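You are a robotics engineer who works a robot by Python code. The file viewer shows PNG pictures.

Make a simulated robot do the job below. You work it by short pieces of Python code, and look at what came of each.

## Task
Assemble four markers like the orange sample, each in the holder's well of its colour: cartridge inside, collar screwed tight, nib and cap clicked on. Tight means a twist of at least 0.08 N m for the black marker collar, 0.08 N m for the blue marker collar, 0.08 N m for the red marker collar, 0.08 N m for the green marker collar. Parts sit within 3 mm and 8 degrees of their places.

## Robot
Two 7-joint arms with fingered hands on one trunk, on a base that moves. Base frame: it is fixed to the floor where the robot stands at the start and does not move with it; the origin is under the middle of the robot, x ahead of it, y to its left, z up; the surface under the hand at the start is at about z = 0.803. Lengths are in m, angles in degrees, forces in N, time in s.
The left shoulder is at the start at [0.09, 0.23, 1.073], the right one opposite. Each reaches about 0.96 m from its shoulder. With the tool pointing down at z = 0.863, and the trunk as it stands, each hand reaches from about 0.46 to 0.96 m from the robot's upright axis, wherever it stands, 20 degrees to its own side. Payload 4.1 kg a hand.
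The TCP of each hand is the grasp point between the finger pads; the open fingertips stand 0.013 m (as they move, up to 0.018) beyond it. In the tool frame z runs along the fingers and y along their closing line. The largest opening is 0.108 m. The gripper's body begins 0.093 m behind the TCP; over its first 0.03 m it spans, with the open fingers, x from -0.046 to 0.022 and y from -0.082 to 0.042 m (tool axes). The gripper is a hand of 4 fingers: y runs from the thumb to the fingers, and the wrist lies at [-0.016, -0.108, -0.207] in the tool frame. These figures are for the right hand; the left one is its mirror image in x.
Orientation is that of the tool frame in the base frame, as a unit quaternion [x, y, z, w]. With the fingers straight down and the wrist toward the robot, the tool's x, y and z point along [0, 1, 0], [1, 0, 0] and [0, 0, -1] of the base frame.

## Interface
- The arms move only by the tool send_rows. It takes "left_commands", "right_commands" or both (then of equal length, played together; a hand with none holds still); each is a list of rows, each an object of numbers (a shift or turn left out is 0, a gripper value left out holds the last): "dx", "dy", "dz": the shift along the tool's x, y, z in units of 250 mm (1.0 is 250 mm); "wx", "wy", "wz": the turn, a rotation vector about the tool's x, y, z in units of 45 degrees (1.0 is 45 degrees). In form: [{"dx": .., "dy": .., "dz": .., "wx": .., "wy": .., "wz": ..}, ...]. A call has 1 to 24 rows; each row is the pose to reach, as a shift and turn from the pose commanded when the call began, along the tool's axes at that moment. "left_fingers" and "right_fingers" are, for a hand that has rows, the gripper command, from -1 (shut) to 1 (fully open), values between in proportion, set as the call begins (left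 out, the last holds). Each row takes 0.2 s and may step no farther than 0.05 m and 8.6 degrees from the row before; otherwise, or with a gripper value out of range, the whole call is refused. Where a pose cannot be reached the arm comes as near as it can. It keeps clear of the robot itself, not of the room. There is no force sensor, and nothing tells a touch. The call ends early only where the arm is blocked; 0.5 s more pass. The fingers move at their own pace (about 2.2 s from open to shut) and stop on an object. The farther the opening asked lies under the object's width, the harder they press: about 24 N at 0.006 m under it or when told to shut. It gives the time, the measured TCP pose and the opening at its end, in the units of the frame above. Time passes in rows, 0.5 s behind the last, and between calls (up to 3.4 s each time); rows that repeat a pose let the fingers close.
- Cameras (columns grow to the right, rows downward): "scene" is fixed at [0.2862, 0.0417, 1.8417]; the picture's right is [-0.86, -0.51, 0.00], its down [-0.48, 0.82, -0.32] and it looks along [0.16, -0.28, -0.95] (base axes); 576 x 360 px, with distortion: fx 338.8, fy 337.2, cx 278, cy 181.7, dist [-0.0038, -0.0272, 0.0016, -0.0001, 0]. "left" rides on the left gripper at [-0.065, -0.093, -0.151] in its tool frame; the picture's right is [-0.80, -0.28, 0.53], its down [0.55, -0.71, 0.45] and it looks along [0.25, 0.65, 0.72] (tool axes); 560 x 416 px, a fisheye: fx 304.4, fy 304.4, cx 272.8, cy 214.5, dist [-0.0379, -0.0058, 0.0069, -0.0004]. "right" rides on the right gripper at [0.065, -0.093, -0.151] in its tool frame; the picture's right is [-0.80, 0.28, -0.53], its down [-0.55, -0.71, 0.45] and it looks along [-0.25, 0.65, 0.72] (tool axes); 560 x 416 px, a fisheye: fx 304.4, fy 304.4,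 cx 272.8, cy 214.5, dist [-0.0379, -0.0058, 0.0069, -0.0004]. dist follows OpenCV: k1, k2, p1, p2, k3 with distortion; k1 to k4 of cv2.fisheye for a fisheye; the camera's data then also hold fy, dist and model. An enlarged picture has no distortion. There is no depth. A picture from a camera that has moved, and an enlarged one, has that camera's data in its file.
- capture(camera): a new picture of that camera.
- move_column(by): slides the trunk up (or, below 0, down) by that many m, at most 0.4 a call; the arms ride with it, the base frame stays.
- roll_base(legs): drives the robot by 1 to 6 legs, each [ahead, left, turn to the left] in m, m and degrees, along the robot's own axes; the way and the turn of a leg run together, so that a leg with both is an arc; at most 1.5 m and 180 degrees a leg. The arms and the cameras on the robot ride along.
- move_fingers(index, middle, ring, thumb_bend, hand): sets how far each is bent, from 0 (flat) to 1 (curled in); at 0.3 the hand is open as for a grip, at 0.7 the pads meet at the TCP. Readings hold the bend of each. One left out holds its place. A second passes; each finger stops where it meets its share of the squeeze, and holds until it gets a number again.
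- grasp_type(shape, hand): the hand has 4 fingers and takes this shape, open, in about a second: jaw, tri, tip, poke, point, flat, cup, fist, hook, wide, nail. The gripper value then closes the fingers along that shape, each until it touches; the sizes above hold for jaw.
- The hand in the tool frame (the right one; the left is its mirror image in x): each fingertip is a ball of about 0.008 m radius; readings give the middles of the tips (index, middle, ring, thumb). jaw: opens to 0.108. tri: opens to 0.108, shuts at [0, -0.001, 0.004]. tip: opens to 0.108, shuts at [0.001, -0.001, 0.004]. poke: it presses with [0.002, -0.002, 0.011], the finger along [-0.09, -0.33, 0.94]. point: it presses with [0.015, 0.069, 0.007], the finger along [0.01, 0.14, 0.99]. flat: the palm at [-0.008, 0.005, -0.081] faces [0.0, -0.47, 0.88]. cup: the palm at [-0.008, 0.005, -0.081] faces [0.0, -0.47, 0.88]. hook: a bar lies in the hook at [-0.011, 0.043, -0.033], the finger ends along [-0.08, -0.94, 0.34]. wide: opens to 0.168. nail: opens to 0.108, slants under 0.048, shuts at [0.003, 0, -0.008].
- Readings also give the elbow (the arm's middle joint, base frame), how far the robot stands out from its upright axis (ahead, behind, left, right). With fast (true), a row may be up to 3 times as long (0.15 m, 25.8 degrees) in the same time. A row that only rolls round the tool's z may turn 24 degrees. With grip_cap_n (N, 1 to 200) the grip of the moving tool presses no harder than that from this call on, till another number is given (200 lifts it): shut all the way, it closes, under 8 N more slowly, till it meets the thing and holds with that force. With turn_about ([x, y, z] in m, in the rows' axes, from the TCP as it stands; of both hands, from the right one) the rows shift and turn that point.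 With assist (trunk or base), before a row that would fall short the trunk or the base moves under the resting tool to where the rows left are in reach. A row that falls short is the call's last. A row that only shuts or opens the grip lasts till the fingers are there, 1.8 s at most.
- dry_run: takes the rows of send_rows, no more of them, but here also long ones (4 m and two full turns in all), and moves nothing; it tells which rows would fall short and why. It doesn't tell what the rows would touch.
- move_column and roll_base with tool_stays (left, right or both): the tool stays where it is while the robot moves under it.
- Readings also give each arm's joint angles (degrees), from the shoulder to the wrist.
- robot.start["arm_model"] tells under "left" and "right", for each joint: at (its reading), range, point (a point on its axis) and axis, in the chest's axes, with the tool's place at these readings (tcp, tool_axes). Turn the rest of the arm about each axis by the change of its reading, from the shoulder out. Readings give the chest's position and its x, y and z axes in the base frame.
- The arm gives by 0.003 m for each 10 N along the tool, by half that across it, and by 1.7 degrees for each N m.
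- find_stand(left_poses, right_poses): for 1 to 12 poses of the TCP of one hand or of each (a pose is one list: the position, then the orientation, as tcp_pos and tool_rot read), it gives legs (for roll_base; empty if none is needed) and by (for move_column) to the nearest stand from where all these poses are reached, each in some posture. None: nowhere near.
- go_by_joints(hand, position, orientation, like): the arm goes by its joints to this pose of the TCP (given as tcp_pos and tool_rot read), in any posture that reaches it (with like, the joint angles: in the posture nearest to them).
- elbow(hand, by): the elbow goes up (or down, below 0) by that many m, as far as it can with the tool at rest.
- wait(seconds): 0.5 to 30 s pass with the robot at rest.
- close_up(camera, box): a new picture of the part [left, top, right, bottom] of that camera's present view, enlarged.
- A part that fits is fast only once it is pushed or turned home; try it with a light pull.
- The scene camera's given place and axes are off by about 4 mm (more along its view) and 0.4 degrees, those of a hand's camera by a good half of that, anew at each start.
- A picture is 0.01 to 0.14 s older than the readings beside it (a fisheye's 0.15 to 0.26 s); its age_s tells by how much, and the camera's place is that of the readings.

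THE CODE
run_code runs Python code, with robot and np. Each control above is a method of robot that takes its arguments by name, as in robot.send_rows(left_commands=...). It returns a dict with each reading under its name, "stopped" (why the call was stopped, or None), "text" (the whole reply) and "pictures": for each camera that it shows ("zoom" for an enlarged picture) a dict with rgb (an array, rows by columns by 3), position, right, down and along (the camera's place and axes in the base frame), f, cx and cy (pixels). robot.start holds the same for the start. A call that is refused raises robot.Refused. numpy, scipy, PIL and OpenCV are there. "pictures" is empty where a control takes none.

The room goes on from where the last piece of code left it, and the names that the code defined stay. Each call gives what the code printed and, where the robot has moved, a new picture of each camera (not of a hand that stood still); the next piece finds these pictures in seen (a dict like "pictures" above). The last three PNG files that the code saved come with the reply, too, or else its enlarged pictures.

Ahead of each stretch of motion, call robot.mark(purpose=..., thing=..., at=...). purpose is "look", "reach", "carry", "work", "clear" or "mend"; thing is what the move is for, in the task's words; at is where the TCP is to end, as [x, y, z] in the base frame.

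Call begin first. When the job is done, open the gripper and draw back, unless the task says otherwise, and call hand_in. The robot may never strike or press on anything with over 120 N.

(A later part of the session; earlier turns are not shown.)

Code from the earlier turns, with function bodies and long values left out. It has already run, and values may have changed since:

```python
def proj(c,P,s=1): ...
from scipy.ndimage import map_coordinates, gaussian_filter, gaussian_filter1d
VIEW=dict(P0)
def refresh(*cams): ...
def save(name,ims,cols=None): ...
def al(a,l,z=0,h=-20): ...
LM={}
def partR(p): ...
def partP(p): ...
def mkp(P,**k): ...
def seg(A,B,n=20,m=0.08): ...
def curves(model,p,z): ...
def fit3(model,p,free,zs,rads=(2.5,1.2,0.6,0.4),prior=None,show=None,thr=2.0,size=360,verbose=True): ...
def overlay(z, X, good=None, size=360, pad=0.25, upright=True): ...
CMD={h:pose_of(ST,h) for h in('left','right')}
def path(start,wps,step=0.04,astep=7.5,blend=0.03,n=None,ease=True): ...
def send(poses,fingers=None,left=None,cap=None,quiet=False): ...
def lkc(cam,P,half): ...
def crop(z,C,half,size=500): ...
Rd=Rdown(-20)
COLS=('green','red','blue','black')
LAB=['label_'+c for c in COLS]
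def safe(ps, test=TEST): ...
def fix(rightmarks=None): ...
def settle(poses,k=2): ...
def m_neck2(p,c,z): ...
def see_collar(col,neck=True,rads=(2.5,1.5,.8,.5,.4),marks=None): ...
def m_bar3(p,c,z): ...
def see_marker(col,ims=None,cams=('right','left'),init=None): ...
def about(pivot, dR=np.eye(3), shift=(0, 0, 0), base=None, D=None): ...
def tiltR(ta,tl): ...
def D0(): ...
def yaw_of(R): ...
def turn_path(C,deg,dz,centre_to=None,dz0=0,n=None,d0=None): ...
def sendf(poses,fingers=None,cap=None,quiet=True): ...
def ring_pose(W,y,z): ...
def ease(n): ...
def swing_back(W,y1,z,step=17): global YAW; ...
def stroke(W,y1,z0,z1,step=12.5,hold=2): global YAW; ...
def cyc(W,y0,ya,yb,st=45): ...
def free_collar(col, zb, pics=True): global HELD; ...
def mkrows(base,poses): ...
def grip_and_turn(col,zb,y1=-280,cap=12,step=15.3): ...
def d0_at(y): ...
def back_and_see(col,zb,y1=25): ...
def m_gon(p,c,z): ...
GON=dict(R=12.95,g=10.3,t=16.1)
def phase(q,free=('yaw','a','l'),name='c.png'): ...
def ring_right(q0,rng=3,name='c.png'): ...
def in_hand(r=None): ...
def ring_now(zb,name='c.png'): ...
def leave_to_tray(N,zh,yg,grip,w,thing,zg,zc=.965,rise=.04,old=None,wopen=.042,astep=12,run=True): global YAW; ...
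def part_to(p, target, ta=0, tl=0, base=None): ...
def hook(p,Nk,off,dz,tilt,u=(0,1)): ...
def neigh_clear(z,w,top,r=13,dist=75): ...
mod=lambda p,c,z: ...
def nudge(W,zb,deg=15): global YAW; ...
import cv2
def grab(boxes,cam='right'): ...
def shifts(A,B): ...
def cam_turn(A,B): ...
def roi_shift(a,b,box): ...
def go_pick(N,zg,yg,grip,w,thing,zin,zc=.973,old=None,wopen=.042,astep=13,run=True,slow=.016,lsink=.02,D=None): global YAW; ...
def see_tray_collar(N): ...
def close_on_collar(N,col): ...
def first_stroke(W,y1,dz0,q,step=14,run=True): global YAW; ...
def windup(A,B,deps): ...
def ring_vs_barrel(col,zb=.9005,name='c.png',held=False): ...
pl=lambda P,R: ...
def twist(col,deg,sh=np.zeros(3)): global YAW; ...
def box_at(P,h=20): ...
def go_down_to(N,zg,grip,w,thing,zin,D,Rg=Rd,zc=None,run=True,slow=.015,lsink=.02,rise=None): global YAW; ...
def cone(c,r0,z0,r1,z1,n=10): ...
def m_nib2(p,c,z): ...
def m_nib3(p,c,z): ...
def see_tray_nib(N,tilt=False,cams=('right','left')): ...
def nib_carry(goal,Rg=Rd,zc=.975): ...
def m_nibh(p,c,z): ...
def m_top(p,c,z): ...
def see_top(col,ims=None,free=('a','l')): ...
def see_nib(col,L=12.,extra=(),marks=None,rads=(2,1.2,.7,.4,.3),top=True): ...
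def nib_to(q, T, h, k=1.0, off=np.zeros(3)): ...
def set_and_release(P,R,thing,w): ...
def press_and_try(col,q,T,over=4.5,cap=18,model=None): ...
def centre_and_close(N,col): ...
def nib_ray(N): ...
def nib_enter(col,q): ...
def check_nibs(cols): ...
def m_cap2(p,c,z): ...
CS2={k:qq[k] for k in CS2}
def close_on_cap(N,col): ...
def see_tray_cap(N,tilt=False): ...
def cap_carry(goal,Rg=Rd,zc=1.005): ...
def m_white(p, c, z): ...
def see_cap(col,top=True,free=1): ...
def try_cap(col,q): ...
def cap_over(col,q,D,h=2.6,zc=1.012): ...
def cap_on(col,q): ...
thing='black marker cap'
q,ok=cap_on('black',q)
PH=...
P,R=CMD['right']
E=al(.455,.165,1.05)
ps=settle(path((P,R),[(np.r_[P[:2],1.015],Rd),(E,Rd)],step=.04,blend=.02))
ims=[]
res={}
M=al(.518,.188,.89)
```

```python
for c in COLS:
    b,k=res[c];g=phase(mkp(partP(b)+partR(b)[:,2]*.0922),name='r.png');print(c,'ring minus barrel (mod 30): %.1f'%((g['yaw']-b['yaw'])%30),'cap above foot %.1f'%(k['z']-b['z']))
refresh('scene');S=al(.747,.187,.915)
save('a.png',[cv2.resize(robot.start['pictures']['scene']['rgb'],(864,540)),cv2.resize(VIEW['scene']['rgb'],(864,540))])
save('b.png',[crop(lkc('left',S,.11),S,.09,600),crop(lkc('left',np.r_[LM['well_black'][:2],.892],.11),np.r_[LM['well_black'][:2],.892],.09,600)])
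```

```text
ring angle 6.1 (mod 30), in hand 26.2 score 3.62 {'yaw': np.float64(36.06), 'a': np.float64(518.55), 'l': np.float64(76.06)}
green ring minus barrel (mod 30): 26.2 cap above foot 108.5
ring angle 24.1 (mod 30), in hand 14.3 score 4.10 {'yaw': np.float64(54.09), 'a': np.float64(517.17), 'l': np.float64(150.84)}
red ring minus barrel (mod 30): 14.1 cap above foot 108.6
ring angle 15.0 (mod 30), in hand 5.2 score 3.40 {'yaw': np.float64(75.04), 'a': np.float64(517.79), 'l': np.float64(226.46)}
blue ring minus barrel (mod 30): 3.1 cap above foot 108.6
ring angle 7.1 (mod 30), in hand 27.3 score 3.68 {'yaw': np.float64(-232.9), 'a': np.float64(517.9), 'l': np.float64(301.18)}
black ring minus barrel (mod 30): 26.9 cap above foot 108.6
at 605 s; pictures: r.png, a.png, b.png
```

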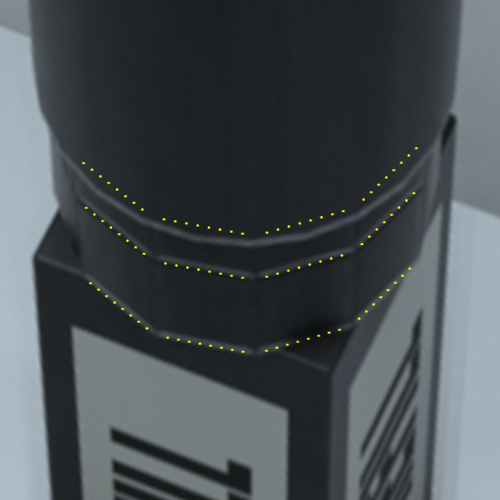

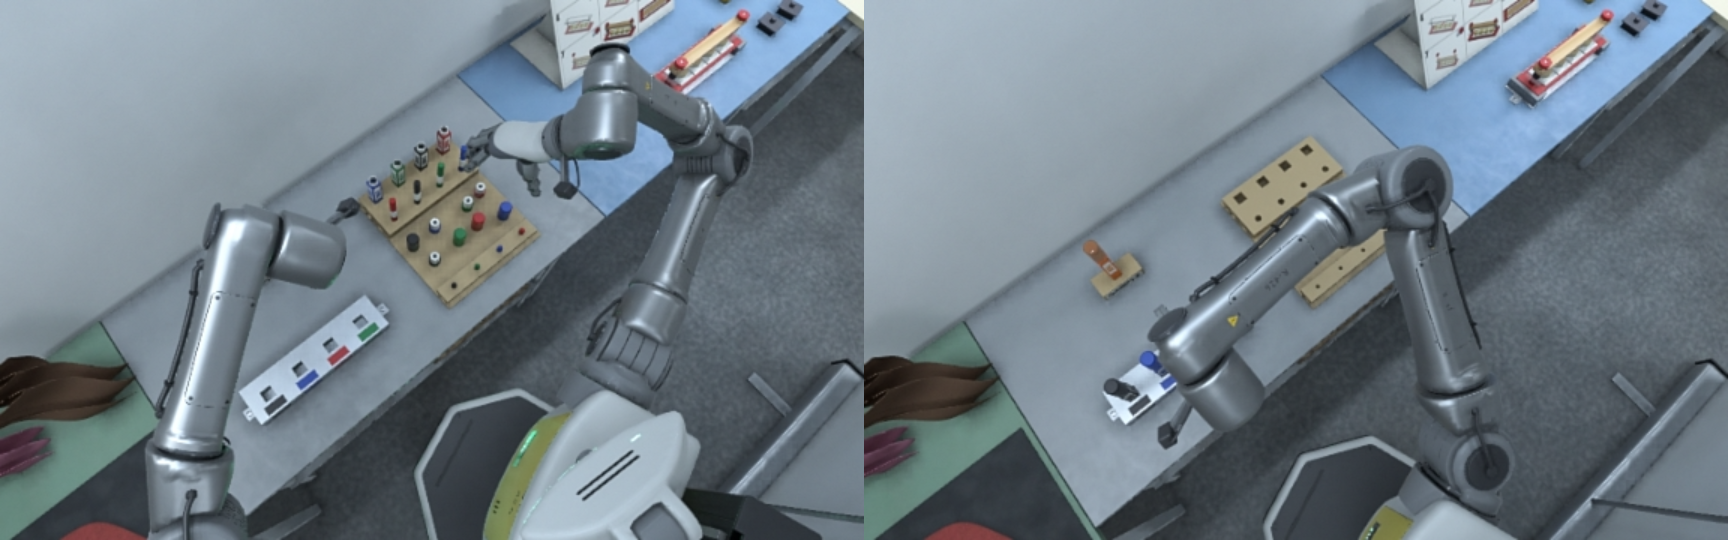

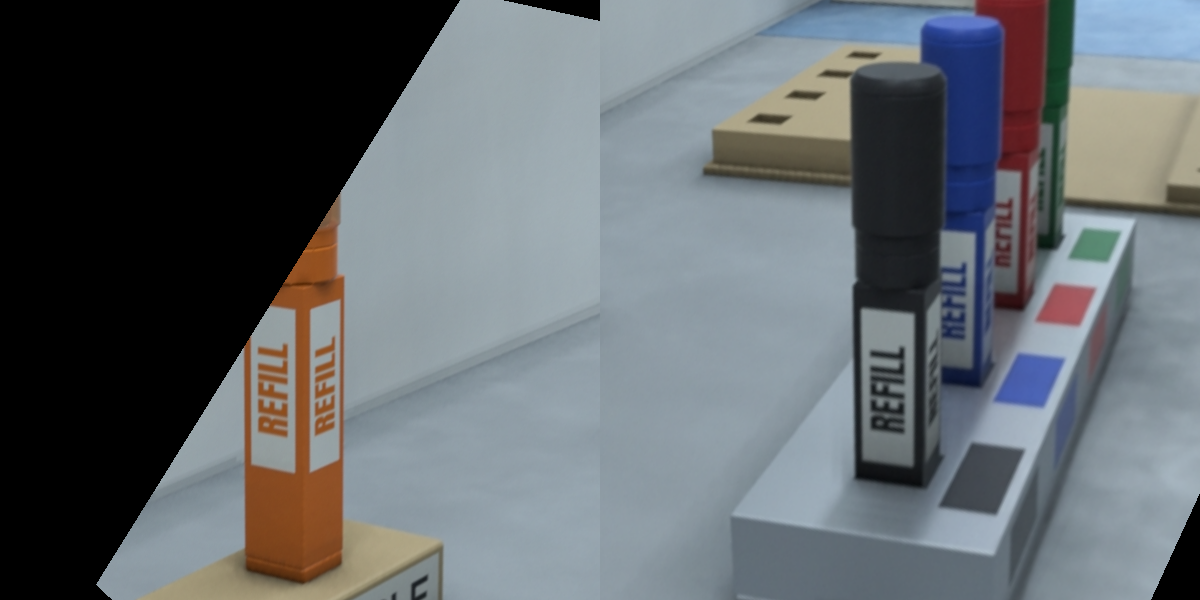

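```python
def m_gon2(p,c,z):
    o=[]
    for i in z['faces']:
        t0,t1=np.radians(30*i),np.radians(30*i+30)
        for h in(0.15,p['g']): o.append(seg([p['R']*np.cos(t0),p['R']*np.sin(t0),h],[p['R']*np.cos(t1),p['R']*np.sin(t1),h],8,.12))
    return o
def phase2(C,cam='right'):
    z=lkc(cam,C+[0,0,.006],.02);d=z['position']-C;az=np.degrees(np.arctan2(d[1],d[0]));out=[]
    G=gaussian_filter(z['rgb'].astype(np.float32),(1.2,1.2,0));gm=np.sqrt(sum(np.gradient(G[...,k],axis=a)**2 for k in range(3) for a in(0,1)))
    for y0 in np.arange(-15,15,5):
        zz=dict(z,faces=range(0,4));g=fit3(m_gon2,mkp(C,yaw=az-60+y0,**GON),['yaw','a','l'],[zz],rads=(.5,.35,.25,.2),verbose=False,prior=dict(a=.3,l=.3),thr=1.0)
        uv=proj(zz,curves(m_gon2,g,zz)[0]);out.append((np.minimum(map_coordinates(gm,[uv[:,1],uv[:,0]],order=1),5).mean(),g,zz))
    out.sort(key=lambda o:-o[0]);print([(round(float(o[0]),2),round(float(o[1]['yaw']%30),1)) for o in out]);return out[0]
ims=[];raw=[]
for c in COLS:
    b,k=res[c];C=partP(b)+partR(b)[:,2]*.0922;sc,g,zz=phase2(C);print(c,'ring minus barrel: %.1f'%((g['yaw']-b['yaw'])%30))
    ims.append(overlay(zz,curves(m_gon2,g,zz)[0],size=400,pad=.3));raw.append(np.clip(crop(zz,C+[0,0,.005],.017,400)*1.6,0,255).astype(np.uint8))
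save('a.png',ims+raw,4)
```

```text
[(4.26, 5.1), (4.12, 15.8), (4.11, 15.9), (3.47, 2.5), (3.4, 4.2), (3.16, 16.0)]
green ring minus barrel: 25.3
[(4.96, 12.0), (4.96, 12.0), (4.68, 28.1), (4.66, 21.2), (4.64, 21.4), (4.64, 2.7)]
red ring minus barrel: 2.0
[(4.63, 6.5), (4.62, 6.5), (4.6, 25.5), (4.55, 28.1), (4.47, 14.9), (4.42, 17.2)]
blue ring minus barrel: 24.6
[(4.85, 7.1), (4.85, 7.2), (4.69, 29.4), (4.67, 2.9), (4.66, 12.6), (4.6, 14.7)]
black ring minus barrel: 26.9
at 605 s; pictures: a.png
```

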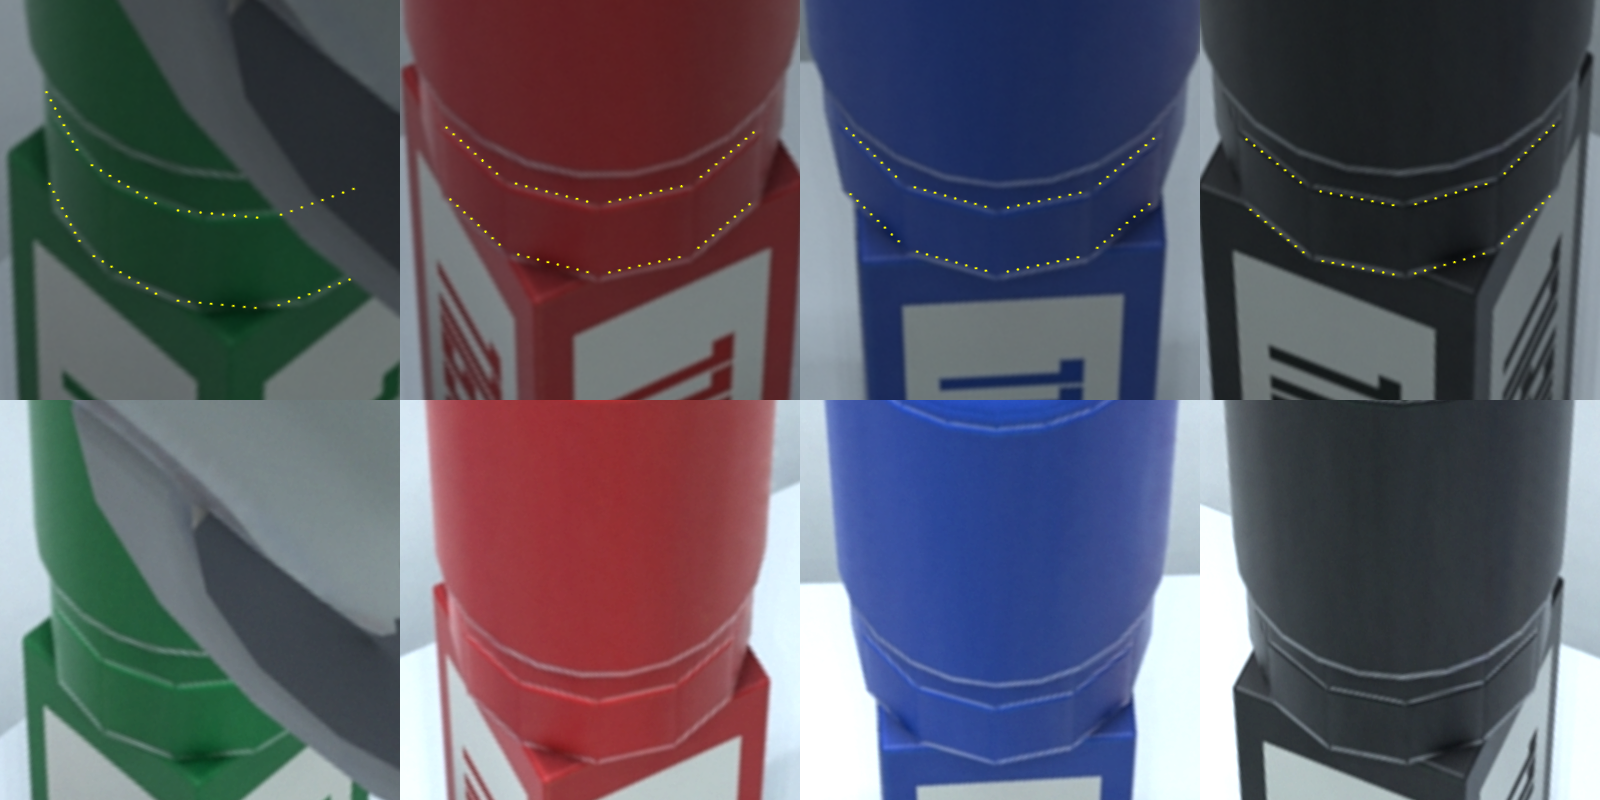

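Request:
hand_in()

```text
Handed in.
```

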